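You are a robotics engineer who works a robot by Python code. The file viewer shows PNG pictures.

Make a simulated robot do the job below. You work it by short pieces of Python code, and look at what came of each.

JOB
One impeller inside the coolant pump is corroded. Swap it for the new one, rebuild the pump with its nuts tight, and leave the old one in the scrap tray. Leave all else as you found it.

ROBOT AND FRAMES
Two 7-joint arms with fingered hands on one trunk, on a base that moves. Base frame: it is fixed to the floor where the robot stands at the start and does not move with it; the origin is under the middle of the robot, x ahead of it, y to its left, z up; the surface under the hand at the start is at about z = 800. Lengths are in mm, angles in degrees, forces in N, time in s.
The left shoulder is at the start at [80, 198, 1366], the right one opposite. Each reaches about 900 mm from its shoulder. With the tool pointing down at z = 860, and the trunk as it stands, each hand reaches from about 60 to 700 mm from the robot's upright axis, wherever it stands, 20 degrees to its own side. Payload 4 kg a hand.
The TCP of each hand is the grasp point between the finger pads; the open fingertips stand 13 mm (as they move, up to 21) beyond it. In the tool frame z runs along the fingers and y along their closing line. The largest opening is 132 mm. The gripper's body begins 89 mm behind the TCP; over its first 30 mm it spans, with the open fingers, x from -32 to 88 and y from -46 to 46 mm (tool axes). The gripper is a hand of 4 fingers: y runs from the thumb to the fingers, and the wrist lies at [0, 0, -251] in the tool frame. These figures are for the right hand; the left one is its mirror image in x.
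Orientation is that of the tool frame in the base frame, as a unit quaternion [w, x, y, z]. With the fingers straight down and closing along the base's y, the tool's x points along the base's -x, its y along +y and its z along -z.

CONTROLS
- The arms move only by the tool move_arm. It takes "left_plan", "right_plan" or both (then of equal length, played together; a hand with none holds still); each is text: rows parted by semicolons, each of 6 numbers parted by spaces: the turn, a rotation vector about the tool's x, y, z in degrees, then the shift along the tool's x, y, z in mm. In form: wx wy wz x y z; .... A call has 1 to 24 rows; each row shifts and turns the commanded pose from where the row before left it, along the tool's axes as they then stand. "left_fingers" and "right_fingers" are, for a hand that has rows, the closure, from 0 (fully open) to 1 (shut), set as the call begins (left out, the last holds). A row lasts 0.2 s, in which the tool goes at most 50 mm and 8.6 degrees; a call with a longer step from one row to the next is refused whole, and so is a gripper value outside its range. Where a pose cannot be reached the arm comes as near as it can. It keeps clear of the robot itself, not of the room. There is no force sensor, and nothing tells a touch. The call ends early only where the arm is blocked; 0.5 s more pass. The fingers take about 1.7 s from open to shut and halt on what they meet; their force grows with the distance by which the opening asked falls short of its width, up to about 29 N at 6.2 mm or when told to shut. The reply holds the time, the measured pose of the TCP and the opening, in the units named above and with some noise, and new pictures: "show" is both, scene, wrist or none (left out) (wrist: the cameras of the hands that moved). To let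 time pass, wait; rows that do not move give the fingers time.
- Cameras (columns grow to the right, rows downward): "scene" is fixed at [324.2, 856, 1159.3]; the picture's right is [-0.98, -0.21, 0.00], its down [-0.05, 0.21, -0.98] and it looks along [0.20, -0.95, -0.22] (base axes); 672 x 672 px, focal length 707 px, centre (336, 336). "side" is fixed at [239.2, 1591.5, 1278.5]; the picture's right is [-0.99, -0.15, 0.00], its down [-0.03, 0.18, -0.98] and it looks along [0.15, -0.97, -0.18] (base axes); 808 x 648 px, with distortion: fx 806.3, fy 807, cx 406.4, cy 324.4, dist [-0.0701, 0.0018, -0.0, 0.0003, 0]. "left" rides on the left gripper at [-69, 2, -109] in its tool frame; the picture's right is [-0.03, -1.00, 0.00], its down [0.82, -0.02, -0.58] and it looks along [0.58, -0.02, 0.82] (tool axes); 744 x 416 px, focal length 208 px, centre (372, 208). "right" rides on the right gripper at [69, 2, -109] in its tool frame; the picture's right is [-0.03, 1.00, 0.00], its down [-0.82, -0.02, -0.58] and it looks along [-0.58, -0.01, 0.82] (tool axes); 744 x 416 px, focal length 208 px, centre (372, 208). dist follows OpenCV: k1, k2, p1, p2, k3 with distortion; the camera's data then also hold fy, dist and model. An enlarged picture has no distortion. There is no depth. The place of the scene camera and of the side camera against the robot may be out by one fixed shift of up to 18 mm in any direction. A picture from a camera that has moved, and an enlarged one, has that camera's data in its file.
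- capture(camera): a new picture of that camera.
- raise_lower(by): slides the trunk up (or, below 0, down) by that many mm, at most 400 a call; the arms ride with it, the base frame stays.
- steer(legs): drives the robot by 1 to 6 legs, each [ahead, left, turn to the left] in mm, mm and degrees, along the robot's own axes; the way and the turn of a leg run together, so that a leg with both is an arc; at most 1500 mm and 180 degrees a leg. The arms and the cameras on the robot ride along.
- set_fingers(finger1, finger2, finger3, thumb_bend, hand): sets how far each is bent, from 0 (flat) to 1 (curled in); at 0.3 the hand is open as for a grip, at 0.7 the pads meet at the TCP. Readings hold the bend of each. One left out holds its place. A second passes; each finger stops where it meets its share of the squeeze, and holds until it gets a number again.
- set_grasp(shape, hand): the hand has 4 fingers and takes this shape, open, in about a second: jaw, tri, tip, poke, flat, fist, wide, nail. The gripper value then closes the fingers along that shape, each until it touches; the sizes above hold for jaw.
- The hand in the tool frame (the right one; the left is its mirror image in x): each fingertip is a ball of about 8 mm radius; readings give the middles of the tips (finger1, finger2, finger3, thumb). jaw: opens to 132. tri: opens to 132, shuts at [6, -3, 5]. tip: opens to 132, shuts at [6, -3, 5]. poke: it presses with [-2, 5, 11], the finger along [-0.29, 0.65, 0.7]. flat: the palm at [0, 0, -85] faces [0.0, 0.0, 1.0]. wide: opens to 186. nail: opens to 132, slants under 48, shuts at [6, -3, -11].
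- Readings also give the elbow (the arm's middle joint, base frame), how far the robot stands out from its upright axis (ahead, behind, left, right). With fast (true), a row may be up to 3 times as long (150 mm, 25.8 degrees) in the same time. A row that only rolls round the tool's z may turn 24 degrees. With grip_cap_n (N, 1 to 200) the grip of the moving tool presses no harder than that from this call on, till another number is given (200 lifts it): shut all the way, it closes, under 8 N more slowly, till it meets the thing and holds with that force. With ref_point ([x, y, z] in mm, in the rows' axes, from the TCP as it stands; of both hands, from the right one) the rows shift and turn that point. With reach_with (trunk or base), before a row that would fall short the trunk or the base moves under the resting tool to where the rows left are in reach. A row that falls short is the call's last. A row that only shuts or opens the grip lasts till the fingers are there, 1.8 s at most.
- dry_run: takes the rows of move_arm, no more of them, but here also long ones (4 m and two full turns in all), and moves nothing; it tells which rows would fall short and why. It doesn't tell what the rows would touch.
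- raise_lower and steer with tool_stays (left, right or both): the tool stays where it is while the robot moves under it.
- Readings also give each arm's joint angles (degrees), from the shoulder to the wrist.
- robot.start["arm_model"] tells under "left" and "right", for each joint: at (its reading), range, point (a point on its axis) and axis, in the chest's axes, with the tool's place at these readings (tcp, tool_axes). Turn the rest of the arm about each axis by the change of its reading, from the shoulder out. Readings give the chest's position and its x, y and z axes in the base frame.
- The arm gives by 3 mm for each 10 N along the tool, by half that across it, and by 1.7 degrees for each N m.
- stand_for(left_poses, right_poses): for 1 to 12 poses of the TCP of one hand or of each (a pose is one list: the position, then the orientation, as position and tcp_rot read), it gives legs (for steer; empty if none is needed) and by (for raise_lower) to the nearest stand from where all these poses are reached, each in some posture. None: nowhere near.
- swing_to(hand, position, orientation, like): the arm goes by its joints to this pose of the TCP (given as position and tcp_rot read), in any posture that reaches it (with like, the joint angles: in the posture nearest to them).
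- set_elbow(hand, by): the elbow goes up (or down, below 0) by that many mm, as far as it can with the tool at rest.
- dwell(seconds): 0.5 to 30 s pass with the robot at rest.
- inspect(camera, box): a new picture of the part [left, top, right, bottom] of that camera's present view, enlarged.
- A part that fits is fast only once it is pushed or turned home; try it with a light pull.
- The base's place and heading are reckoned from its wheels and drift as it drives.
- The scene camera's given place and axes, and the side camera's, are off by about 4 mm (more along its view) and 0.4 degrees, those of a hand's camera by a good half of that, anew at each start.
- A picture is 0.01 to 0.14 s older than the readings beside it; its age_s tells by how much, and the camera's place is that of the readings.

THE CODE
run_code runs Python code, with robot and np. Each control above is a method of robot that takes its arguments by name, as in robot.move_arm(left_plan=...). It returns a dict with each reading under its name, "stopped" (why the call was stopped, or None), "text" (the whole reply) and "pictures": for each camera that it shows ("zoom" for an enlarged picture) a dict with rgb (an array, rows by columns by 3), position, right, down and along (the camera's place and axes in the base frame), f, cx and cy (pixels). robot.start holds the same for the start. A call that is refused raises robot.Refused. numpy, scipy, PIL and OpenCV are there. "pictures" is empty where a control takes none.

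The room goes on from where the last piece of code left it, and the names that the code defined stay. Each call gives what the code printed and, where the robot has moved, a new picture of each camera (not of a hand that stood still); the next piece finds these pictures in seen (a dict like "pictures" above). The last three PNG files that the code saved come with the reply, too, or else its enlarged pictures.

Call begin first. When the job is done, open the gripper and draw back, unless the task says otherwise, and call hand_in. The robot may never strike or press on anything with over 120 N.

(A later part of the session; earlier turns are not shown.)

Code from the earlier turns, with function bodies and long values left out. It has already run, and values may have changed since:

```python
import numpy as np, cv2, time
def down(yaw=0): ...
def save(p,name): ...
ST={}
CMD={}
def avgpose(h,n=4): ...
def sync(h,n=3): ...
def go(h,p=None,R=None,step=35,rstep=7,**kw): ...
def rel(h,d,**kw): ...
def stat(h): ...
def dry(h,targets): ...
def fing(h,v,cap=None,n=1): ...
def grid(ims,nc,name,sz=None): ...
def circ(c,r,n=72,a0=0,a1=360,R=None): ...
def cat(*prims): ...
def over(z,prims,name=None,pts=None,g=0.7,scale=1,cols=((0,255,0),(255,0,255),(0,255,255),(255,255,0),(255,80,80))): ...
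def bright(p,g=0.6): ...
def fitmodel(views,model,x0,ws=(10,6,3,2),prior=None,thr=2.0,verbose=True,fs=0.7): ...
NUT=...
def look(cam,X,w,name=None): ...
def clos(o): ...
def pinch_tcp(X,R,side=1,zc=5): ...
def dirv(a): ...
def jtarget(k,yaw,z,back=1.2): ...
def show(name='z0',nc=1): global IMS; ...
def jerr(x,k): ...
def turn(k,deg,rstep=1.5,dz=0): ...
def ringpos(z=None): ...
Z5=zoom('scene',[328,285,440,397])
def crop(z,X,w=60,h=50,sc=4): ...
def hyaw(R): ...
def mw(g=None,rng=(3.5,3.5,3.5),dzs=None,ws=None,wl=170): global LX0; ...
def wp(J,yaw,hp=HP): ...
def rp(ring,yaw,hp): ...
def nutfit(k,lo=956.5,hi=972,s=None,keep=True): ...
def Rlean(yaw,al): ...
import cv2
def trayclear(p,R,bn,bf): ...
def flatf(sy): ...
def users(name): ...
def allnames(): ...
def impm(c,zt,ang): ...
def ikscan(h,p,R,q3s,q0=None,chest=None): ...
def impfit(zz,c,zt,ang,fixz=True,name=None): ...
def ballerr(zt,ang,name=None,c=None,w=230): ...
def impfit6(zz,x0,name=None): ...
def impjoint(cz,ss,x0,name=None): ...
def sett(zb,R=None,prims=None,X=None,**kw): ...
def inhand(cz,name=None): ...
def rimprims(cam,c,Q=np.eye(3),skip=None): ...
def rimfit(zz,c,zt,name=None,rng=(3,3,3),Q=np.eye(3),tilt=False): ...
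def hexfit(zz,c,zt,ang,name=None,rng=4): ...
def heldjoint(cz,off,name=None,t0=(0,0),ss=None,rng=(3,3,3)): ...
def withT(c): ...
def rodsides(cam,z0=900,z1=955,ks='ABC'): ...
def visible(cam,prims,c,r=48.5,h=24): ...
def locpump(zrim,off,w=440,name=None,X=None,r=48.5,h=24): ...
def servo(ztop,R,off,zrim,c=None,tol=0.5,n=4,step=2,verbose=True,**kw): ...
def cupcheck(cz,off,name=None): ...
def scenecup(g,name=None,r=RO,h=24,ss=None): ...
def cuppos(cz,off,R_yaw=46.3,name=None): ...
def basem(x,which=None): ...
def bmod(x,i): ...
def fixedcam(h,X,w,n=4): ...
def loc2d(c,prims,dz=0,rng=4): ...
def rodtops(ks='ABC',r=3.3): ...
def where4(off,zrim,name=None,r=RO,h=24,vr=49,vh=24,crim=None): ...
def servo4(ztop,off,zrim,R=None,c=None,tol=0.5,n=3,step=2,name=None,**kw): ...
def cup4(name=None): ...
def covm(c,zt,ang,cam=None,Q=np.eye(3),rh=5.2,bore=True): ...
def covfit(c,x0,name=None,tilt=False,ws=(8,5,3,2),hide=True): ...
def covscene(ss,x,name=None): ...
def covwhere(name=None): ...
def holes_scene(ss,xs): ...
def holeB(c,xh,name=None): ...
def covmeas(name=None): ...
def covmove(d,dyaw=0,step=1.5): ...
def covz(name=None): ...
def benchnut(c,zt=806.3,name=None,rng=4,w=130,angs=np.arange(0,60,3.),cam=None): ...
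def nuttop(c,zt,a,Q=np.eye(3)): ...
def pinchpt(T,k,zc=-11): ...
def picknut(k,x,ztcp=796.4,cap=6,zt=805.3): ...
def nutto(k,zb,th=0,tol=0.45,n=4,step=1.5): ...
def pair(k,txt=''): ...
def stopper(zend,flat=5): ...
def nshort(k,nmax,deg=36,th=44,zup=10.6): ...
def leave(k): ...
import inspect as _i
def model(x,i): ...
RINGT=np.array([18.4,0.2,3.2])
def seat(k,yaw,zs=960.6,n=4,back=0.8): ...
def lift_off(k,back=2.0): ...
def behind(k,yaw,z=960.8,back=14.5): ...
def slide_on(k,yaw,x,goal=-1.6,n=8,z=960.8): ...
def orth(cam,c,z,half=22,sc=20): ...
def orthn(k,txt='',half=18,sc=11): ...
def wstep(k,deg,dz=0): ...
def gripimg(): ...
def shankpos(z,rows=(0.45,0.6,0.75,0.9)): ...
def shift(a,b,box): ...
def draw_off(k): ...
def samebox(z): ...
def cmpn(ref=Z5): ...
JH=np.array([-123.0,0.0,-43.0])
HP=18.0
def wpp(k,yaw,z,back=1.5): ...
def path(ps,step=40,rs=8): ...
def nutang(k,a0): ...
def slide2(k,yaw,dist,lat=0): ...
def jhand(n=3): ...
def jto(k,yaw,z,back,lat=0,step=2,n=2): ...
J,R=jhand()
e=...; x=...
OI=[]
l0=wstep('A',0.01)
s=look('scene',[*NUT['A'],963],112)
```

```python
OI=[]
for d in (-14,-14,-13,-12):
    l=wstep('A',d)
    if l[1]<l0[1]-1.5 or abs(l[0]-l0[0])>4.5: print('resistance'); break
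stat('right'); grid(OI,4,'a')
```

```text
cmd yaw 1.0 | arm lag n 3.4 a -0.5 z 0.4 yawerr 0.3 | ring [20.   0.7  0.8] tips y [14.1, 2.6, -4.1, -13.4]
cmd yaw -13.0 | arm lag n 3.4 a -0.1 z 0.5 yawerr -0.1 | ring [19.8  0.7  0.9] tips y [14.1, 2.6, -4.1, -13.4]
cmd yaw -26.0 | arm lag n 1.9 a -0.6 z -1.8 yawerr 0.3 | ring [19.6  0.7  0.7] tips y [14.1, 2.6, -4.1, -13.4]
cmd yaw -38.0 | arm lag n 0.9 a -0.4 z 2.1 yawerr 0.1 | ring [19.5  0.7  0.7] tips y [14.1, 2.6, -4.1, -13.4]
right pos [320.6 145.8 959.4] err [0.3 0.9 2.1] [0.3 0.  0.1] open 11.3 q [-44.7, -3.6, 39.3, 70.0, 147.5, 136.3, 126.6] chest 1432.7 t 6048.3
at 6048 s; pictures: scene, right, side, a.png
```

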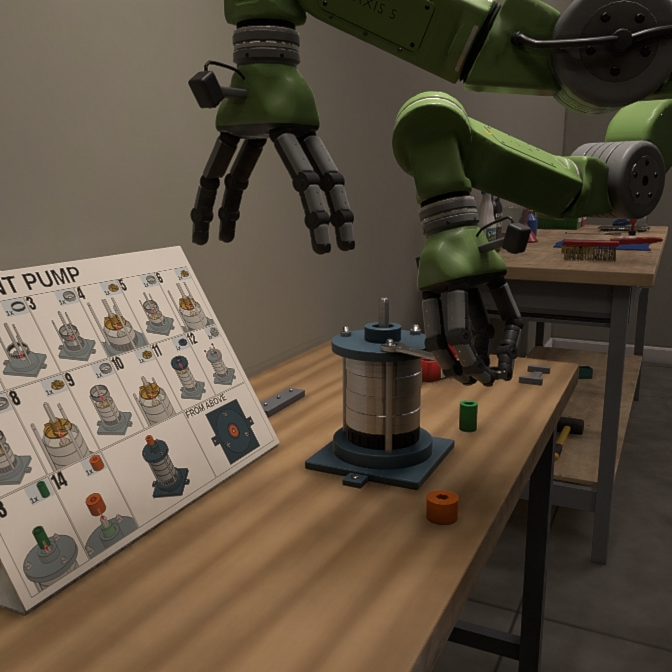

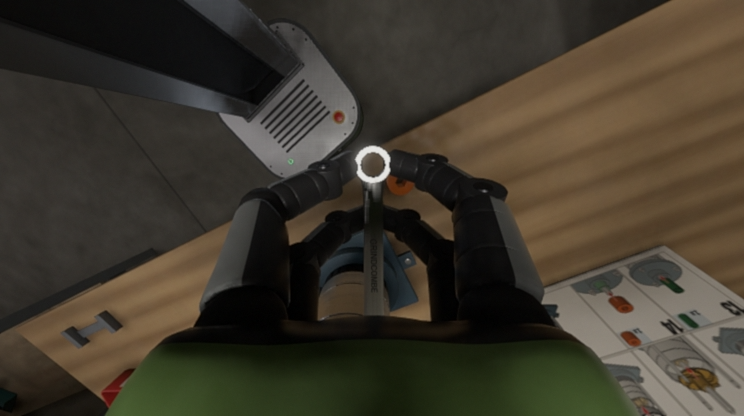

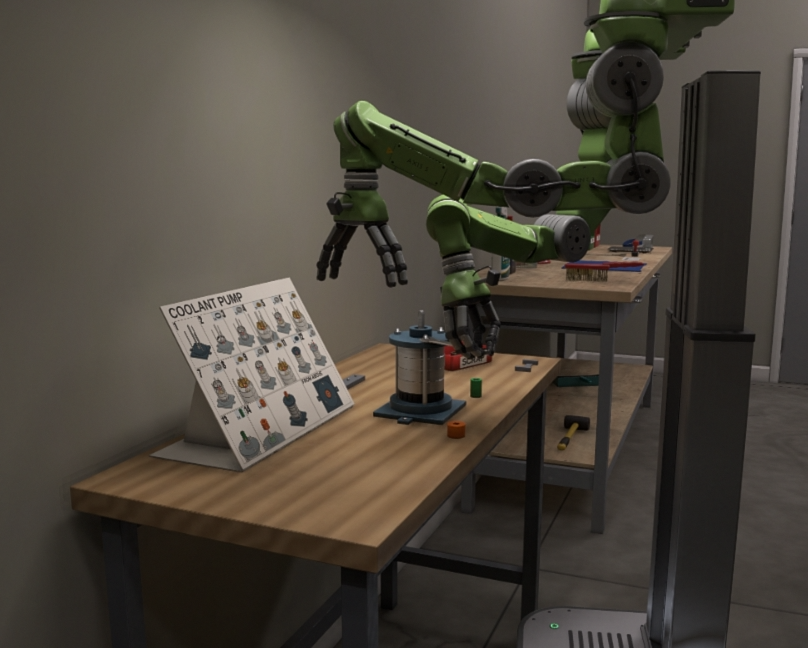

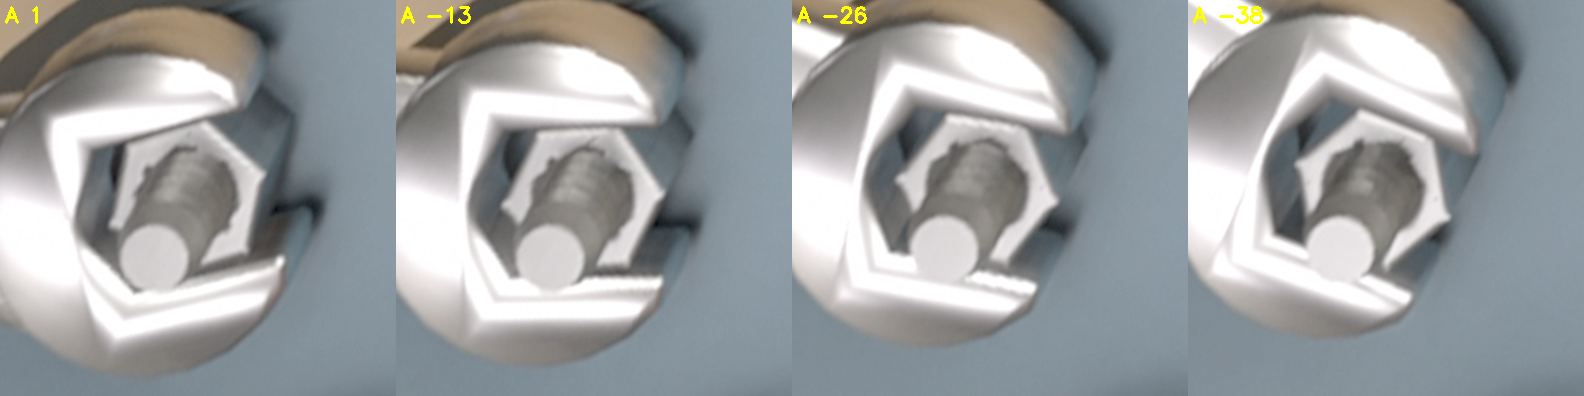

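```python
IMS=[]; turn('A',3.5,rstep=1); print(draw_off('A')); show('a'); stat('right')
now=cmpn(); print([nutfit(k,956,959) for k in 'CAB']); IMS=[]
```

```text
off [-12.9  -0.3 962.7] 1.78
  free [-11.5   1.9 983.1] [-34.6  -0.6  -1. ] [-124.4   -0.3  -45. ] [20.2  0.9  0.8] 1.79
True
right pos [307.9 145.3 979.3] err [-2.1  4.9  0.5] [-0.1  0.3  0. ] open 11.3 q [-45.6, -5.8, 44.5, 69.8, 142.3, 143.7, 119.8] chest 1432.5 t 6055.1
48.0 306.0 48.0 306.0
[(np.float64(956.8), np.float64(24.0), 0.87), (np.float64(956.5), np.float64(10.0), 1.0), (np.float64(958.9), np.float64(10.0), 0.48)]
at 6055 s; pictures: scene, right, side, a.png, b.png
```

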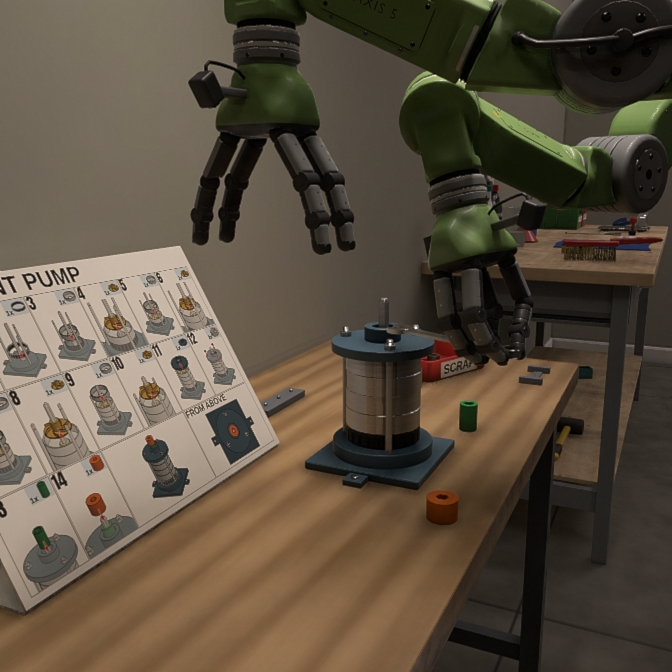

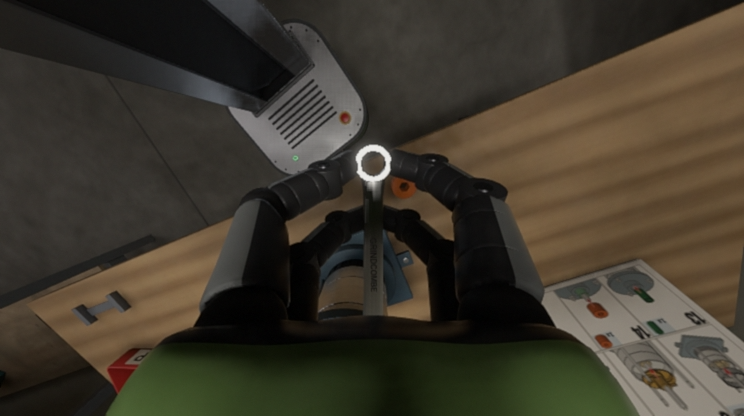

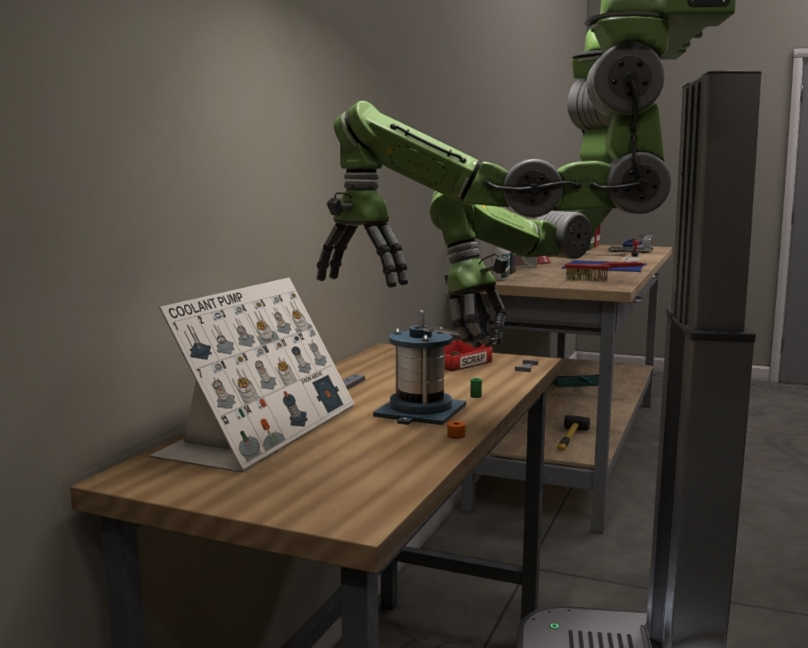

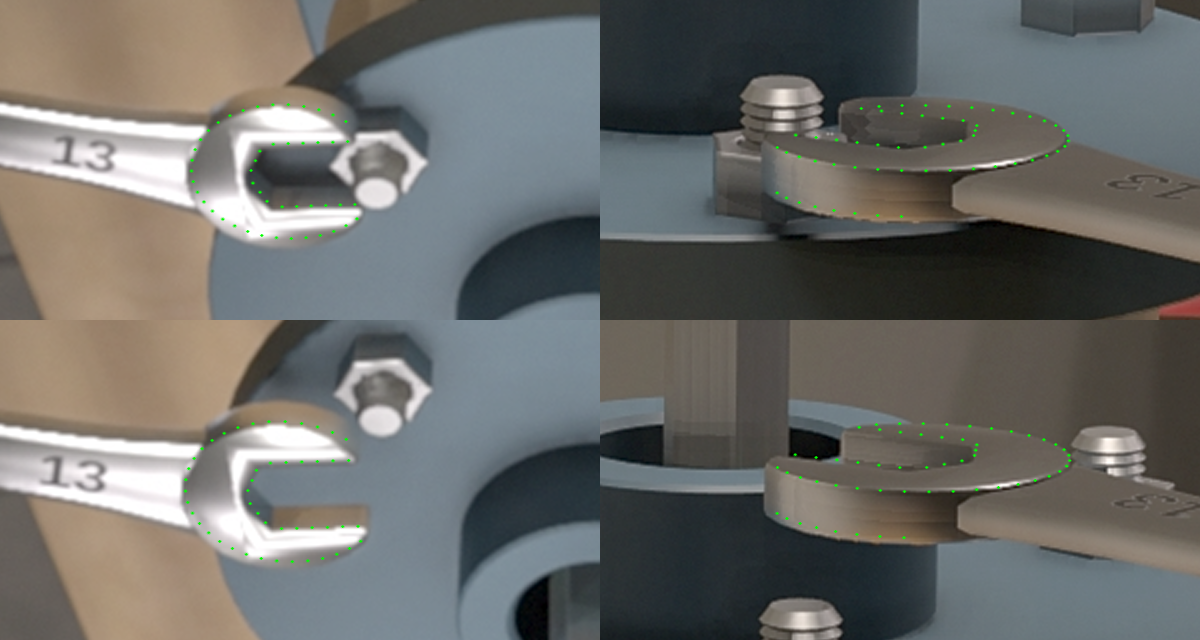

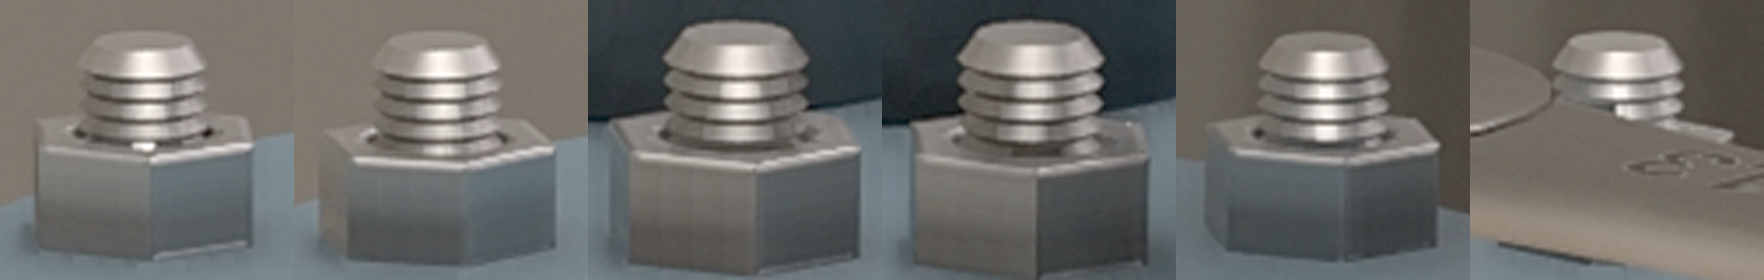

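```python
sync('right',3); sync('left',2)
go('left',[510,380,1110],down(70),step=20); go('left',[500,520,1100],down(75),step=20)
p,R=CMD['right']; ring=p+R@RINGT
ps=[rp([ring[0],ring[1],1000],-34,10),rp([330,90,1050],-25,6),rp([420,-60,1055],-15,6),rp([500,-160,1040],-13.5,6),rp([548,-165,950],-13.3,8)]
r=dry('right',ps)
```

```text
at 6062 s; pictures: scene, left, side
```

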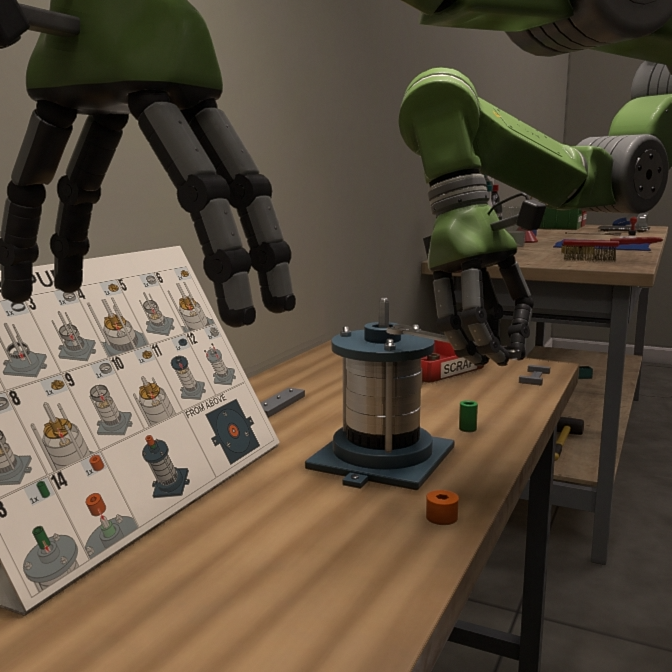

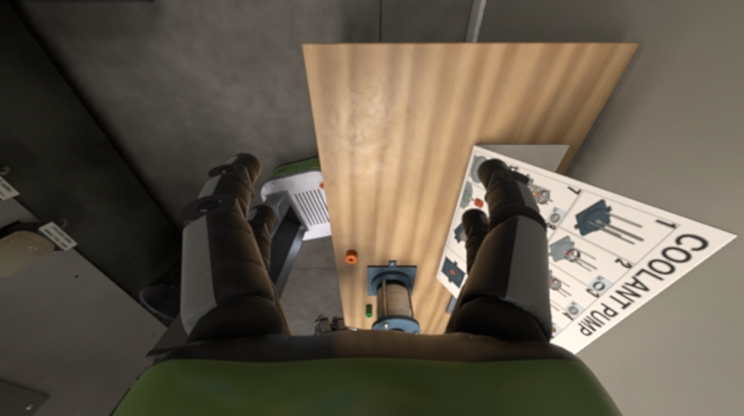

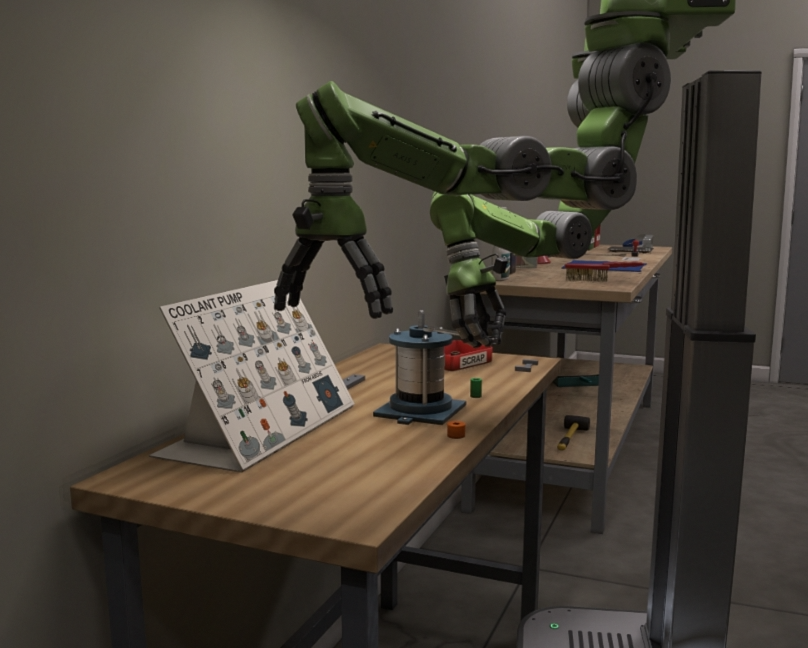

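```python
print(r if isinstance(r,str) else r.get('text')[:500])
if 'every row is in reach' in (r if isinstance(r,str) else r.get('text')):
    for p,R in ps: go('right',p,R,step=14,rstep=3)
    stat('right'); print(ringpos())
    now=cmpn(); print([nutfit(k,956,959) for k in 'CAB']); IMS=[]
    A_=bright(Z5['rgb']); B_=bright(now['rgb']); g0=cv2.cvtColor(A_,cv2.COLOR_RGB2GRAY); g1=cv2.cvtColor(B_,cv2.COLOR_RGB2GRAY)
    ov=np.dstack([g0,g1,g1]); cv2.imwrite('a.png',cv2.resize(ov[40:560],None,fx=2.4,fy=2.4,interpolation=cv2.INTER_CUBIC)[:,:,::-1])
```

```text
every row is in reach
right fingertips at the last pose, as now bent (base frame): [[553.0, -150.0, 950.0], [585.0, -170.0, 948.0], [584.0, -177.0, 948.0], [547.0, -177.0, 950.0]]
right pos [ 568.2 -169.4  952.9] err [2.1 0.1 2.3] [-0.  -0.1 -0.1] open 11.3 q [-2.2, 15.6, 47.5, 30.7, 137.5, 126.3, 61.0] chest 1423.4 t 6073.1
[20.2  0.9  0.5]
48.0 306.0 48.0 306.0
[(np.float64(956.8), np.float64(18.0), 0.88), (np.float64(956.6), np.float64(14.0), 0.99), (np.float64(956.9), np.float64(52.0), 0.91)]
at 6073 s; pictures: scene, right, side, b.png, a.png
```

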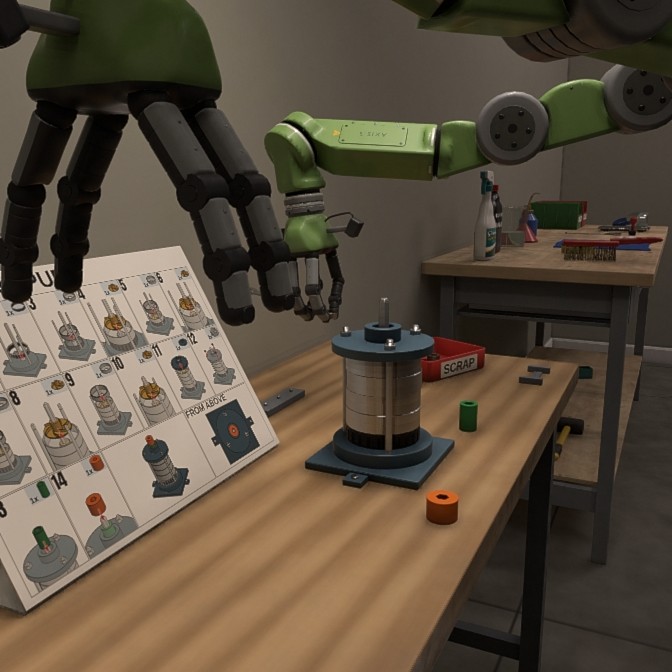

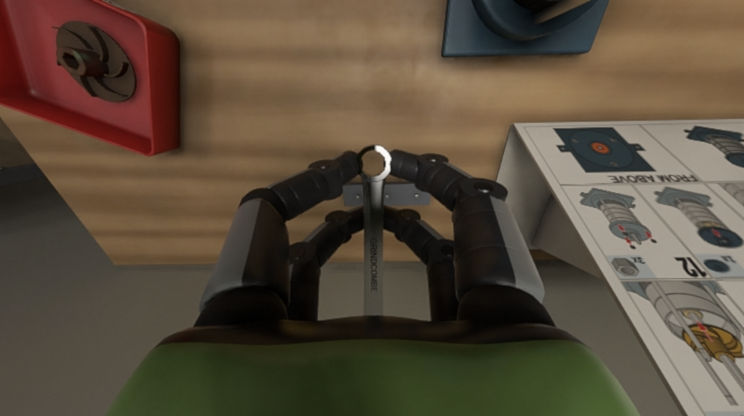

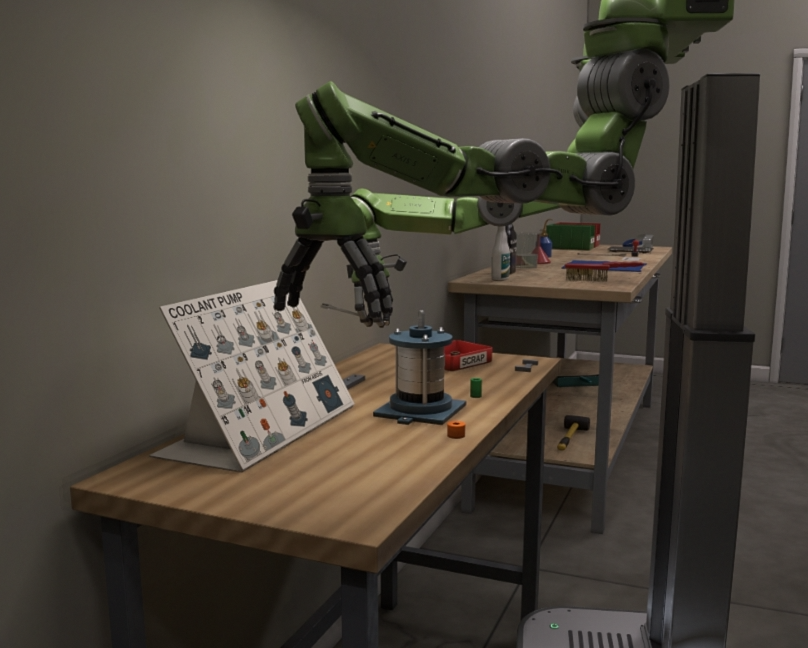

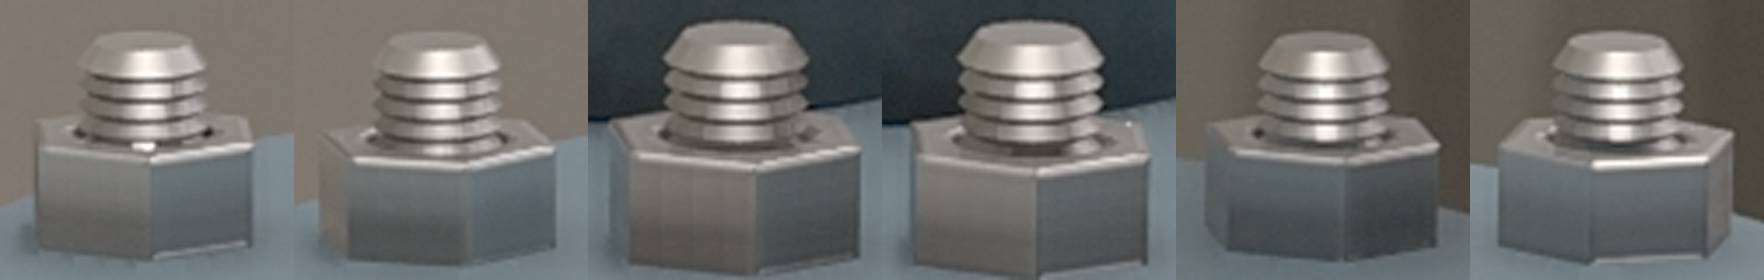

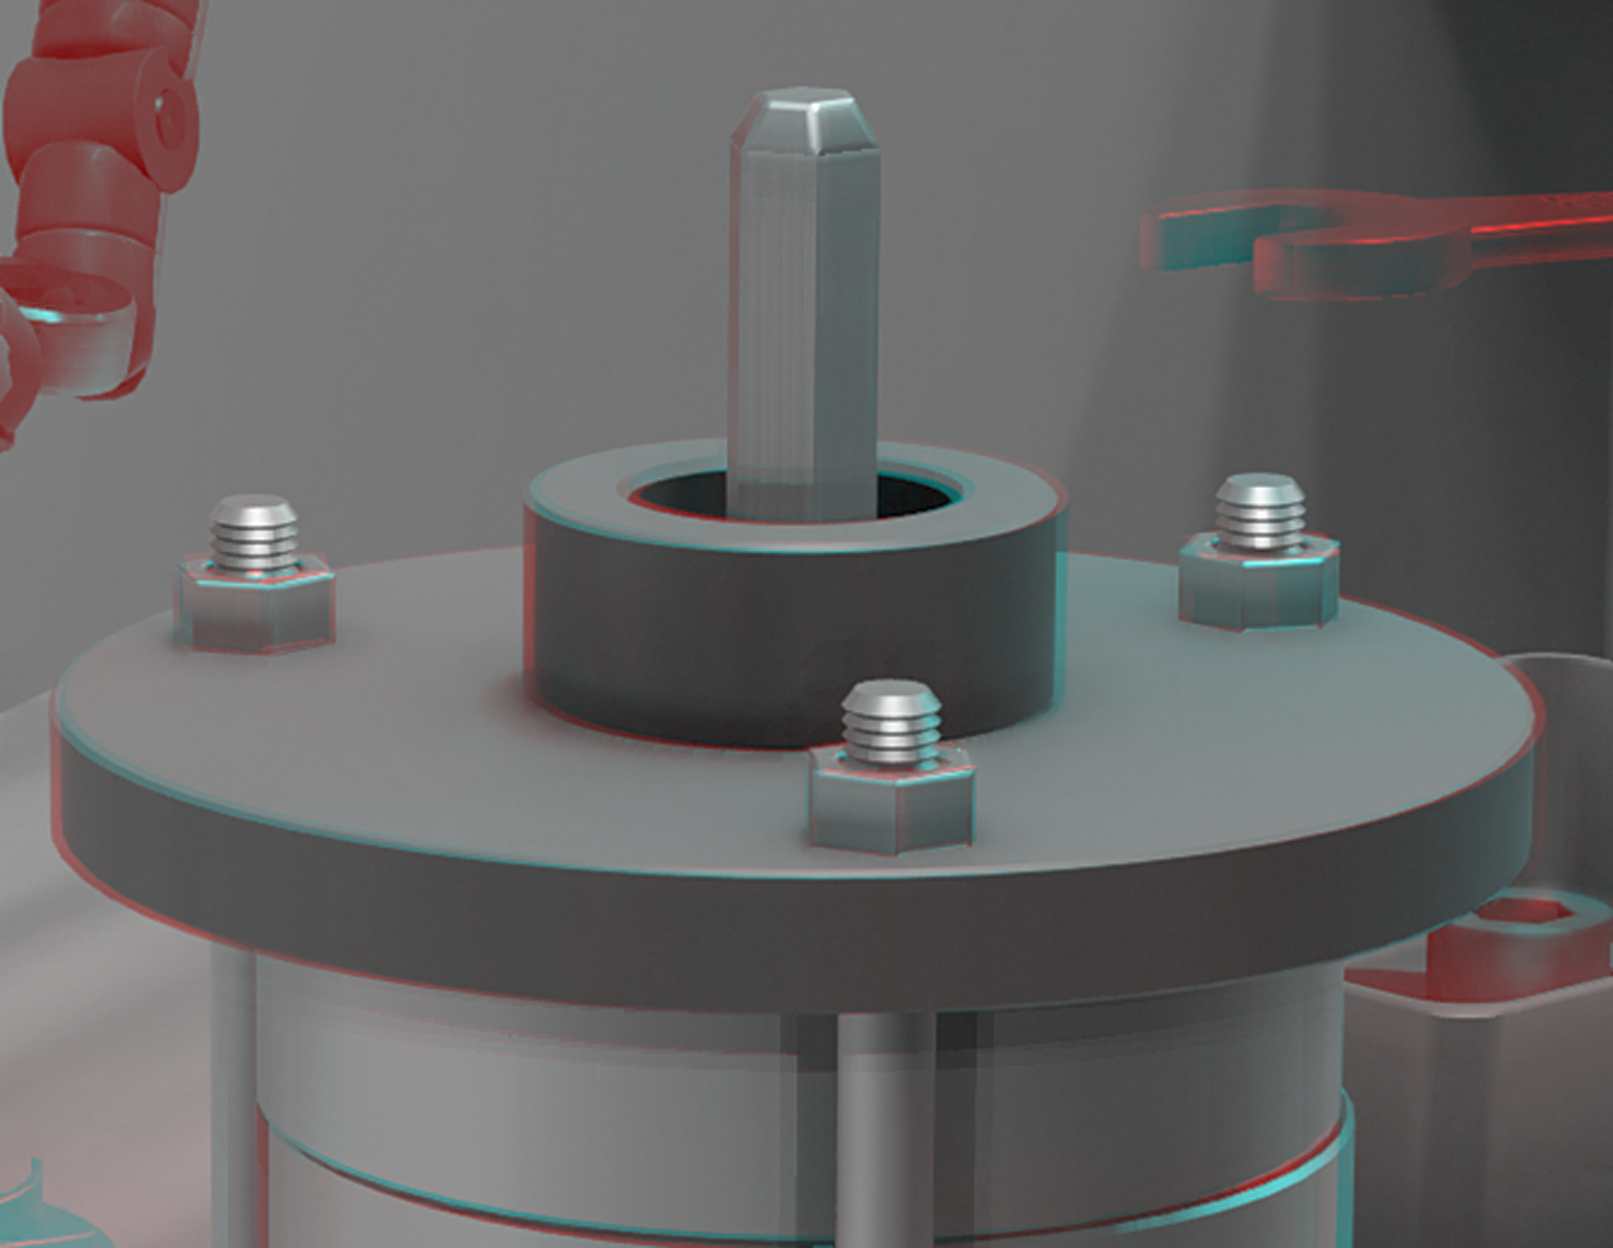

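```python
sync('right',3); RING=np.array([553.9,-165.2])
go('right',*rp([*RING,850],-13.2,10),step=12); sync('right',3)
go('right',*rp([*RING,821],-13.2,10),step=4)
p,R=avgpose('right',3); e=p+R@RINGT-np.r_[RING,816.3]; print(e); rel('right',-e,step=1.2)
p,R=avgpose('right',3); print(p+R@RINGT, ST['right_fingertips'])
ims=[crop(look('scene',[590,-173,820],112),[590,-173,820],300,150,1)]
for o in (8,15,26,44):
    fing('right',clos(o),cap=7,n=3); print(o,ST['right_fingertips']); ims.append(crop(look('scene',[590,-173,820],112),[590,-173,820],300,150,1))
grid(ims,3,'a')
```

```text
[0.1 2.4 4.3]
[ 553.9 -167.3  816.5] [[17.6, 14.1, 2.9], [-18.2, 2.6, 2.9], [-18.4, -4.1, 2.1], [18.5, -13.2, 4.2]]
8 [[18.1, 14.4, 4.5], [-17.5, 5.1, 2.6], [-18.5, -5.8, 2.7], [18.5, -15.4, 5.2]]
15 [[18.0, 15.6, 4.7], [-18.8, 10.7, 3.6], [-17.5, -11.7, 2.9], [19.1, -15.7, 5.7]]
26 [[17.8, 21.0, 6.0], [-17.5, 23.1, 4.9], [-18.5, -23.3, 4.9], [19.2, -20.7, 5.7]]
44 [[18.3, 29.5, 5.0], [-18.3, 34.3, 5.6], [-18.6, -33.8, 7.0], [19.5, -30.7, 4.9]]
at 6091 s; pictures: scene, right, side, a.png
```

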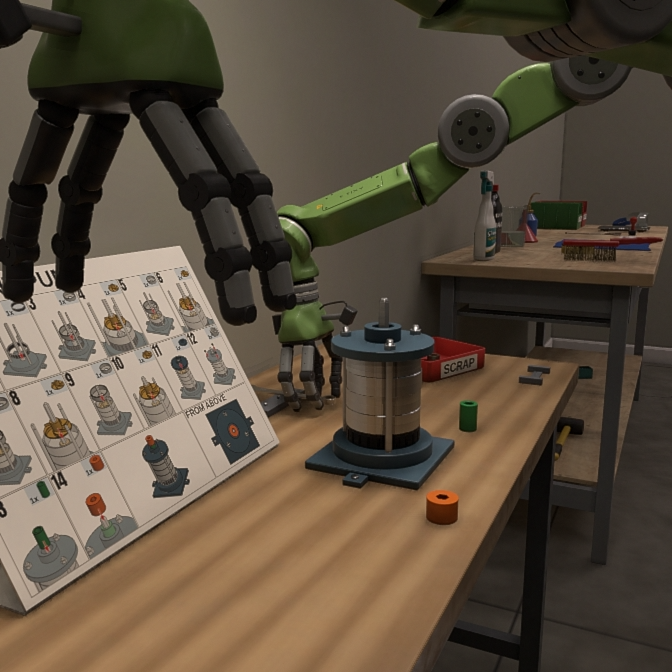

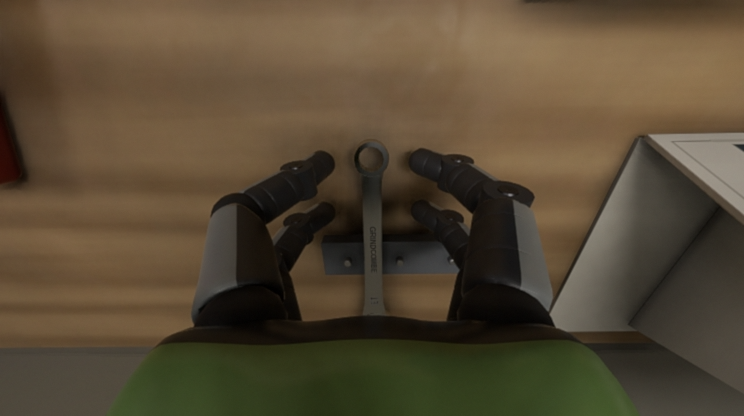

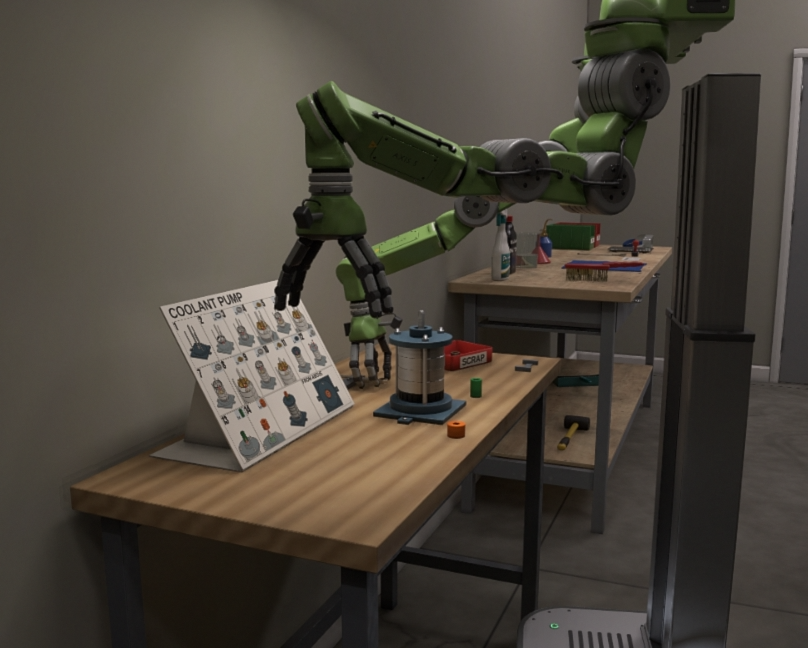

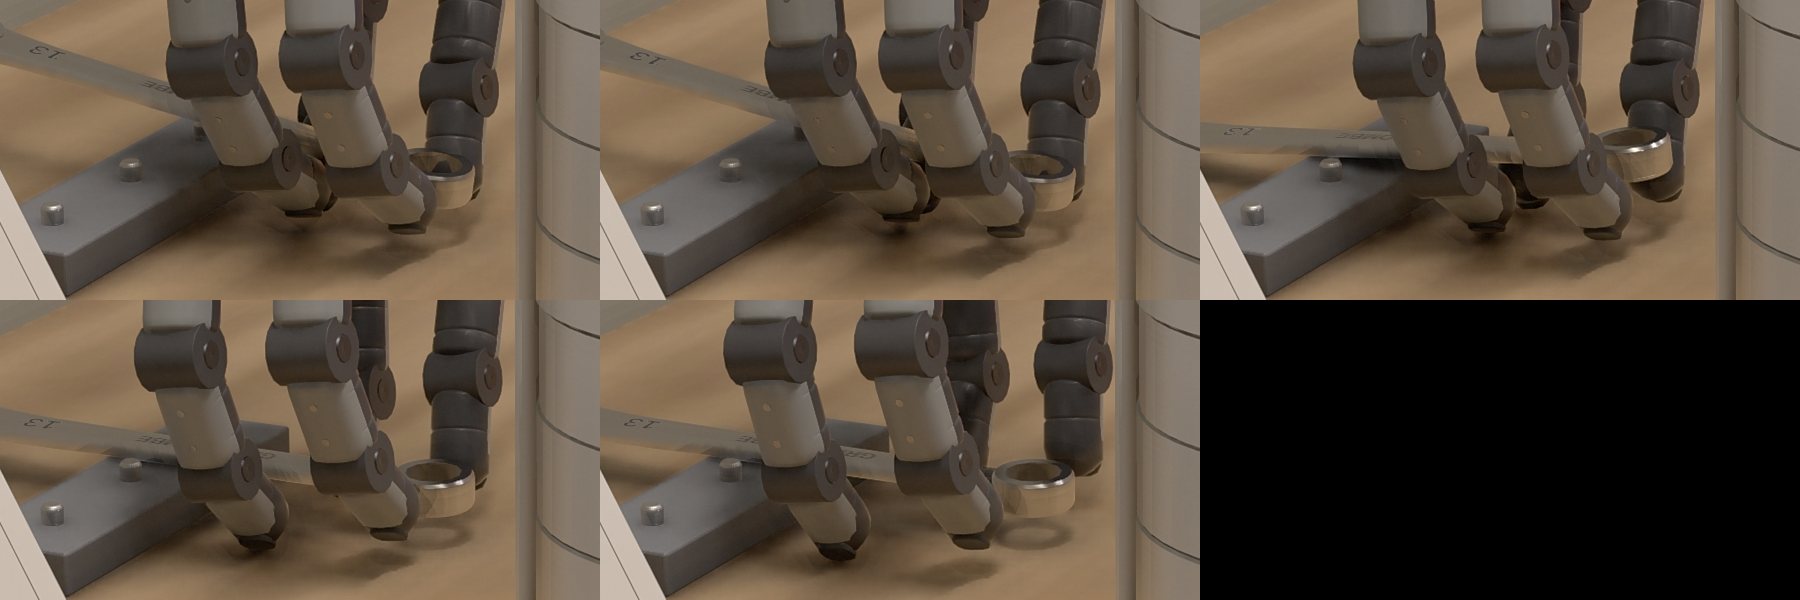

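```python
sync('right',2); p,R=CMD['right']
go('right',p+[0,0,30],R,step=6); go('right',[540,-175,930],down(0),step=18,rstep=4)
SL=np.array([335.5,-115.]); R=down(16.3)
ps=[([430,-170,940],R),(pinch_tcp([*SL,900],R),R),(pinch_tcp([*SL,836],R),R)]
r=dry('right',ps); print(r if isinstance(r,str) else r.get('text')[:300])
go('right',*ps[0],step=22,rstep=5); go('right',*ps[1],step=18); sync('right',3)
go('right',pinch_tcp([*SL,865],R),R,step=8); stat('right')
cam=fixedcam('right',[*SL,835],140,3); save(bright(cam),'a')
save(bright(look('scene',[*SL,825],112)),'b'); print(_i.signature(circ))
```

```text
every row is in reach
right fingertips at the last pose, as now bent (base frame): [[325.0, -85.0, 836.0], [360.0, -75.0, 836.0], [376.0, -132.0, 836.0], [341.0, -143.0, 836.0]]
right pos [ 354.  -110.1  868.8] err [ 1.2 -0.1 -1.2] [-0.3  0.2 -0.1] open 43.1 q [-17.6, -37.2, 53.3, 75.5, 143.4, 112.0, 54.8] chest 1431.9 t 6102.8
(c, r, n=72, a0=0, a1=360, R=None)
at 6104 s; pictures: scene, right, side, a.png, b.png
```

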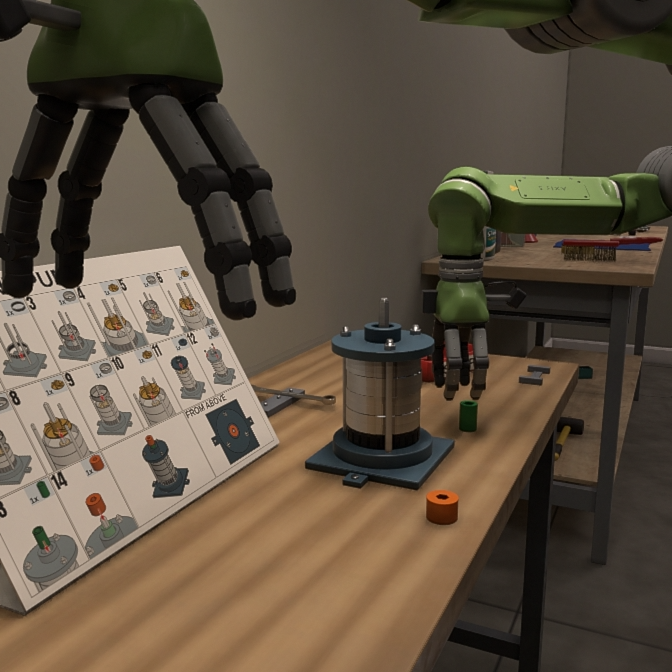

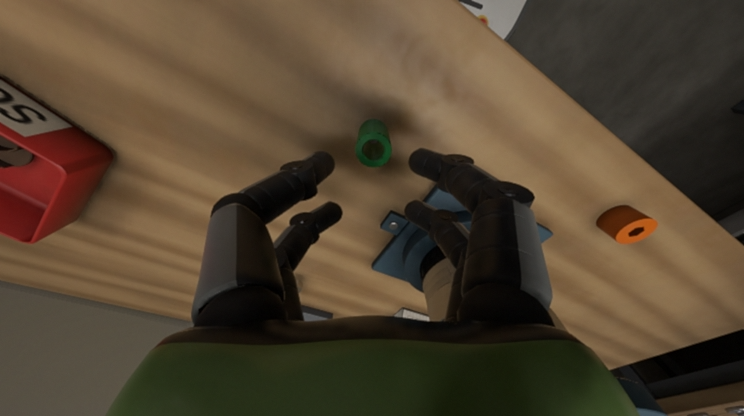

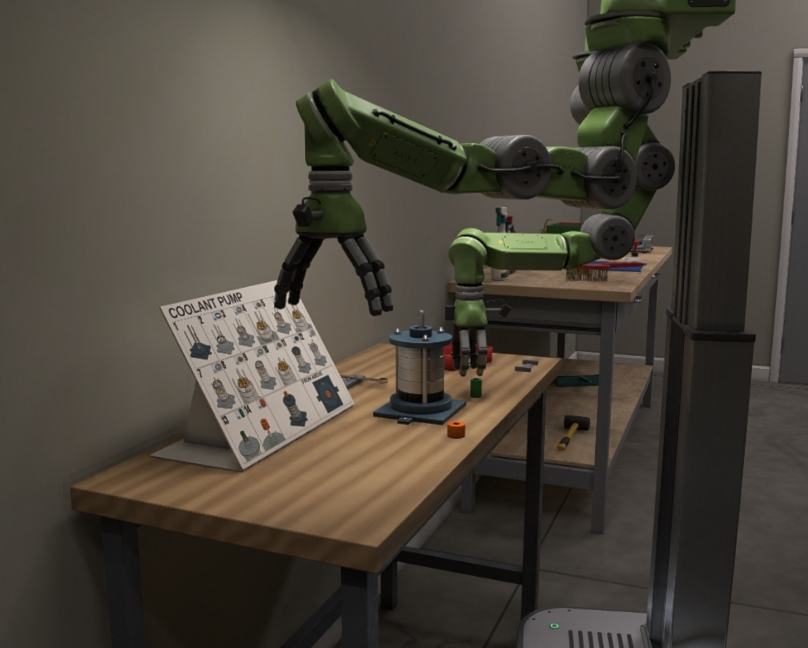

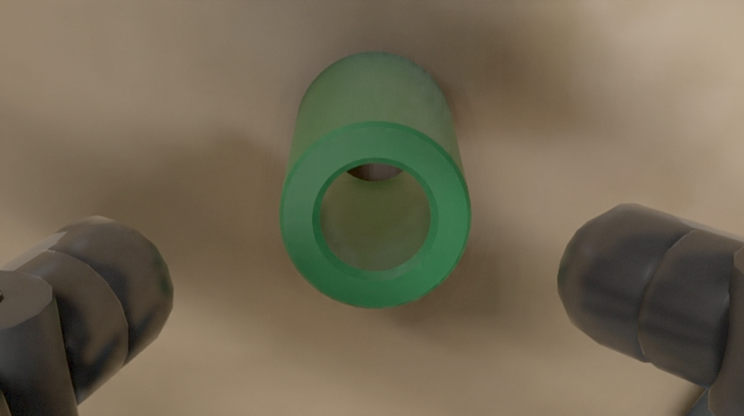

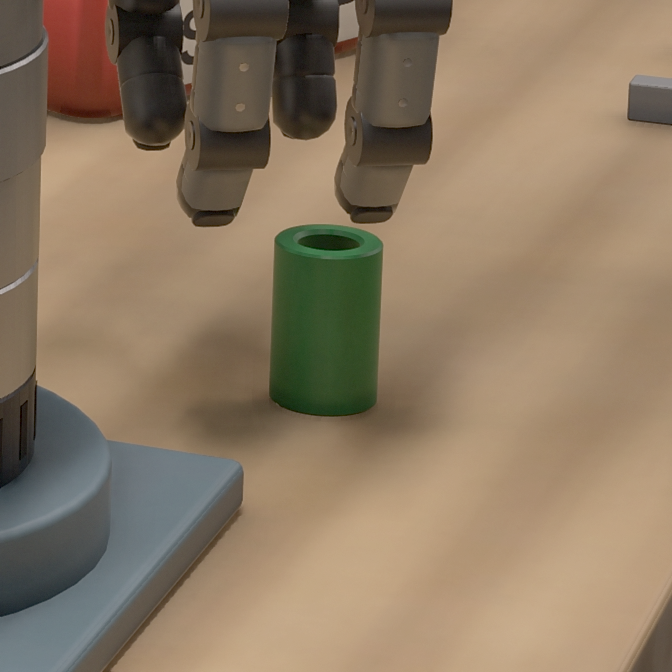

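```python
def slv(c,zt,yaw=16.3): 
    return cat(circ([*c,zt-0.7],12.6,30,yaw-100,yaw+100),circ([*c,zt],8.4,30),circ([*c,zt-40+0.7],12.6,14,yaw+180-55,yaw+180+55))
def fitslv(cam,c,zt,name=None,fz=False):
    if fz: x=fitmodel([cam],lambda x,i:(cam,*slv(x[:2],x[2])),np.r_[c,zt],ws=(14,7,4,2),verbose=False)
    else: x=np.r_[fitmodel([cam],lambda x,i:(cam,*slv(x[:2],zt)),np.array(c,float),ws=(14,7,4,2),verbose=False),zt]
    if name: over(cam,[slv(x[:2],x[2])],name,scale=2)
    return x
x=fitslv(cam,SL,839.3,'a',True); print(x, fitslv(cam,SL,839.3))
SL=x[:2]; zt=x[2]
go('right',pinch_tcp([*SL,zt+4],R),R,step=5)
go('right',pinch_tcp([*SL,zt-5],R),R,step=3)
for i in range(4):
    cam=fixedcam('right',[*SL,832],170,3); x=fitslv(cam,SL,zt,'b'); T=cam['T']; e=T[0]+T[1]@np.array([18,0,5])-np.r_[x[:2],zt-5.0]; print(x,np.round(e,2))
    if np.abs(e).max()<0.7 or i==3: break
    rel('right',-0.7*e,step=1)
print(ST['right_fingertips'])
```

```text
[ 336.6 -114.2  839.9] [ 336.8 -114.1  839.3]
[ 335.9 -114.7  839.9] [0.9 0.1 0.4]
[ 337.  -114.4  839.9] [ 1.4  0.8 -1.8]
[ 336.7 -113.9  839.9] [ 0.1  0.1 -0.3]
[[18.3, 29.5, 5.0], [-18.1, 30.7, 5.5], [-17.7, -30.1, 5.2], [19.5, -30.7, 4.9]]
at 6112 s; pictures: scene, right, side, a.png, b.png
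```

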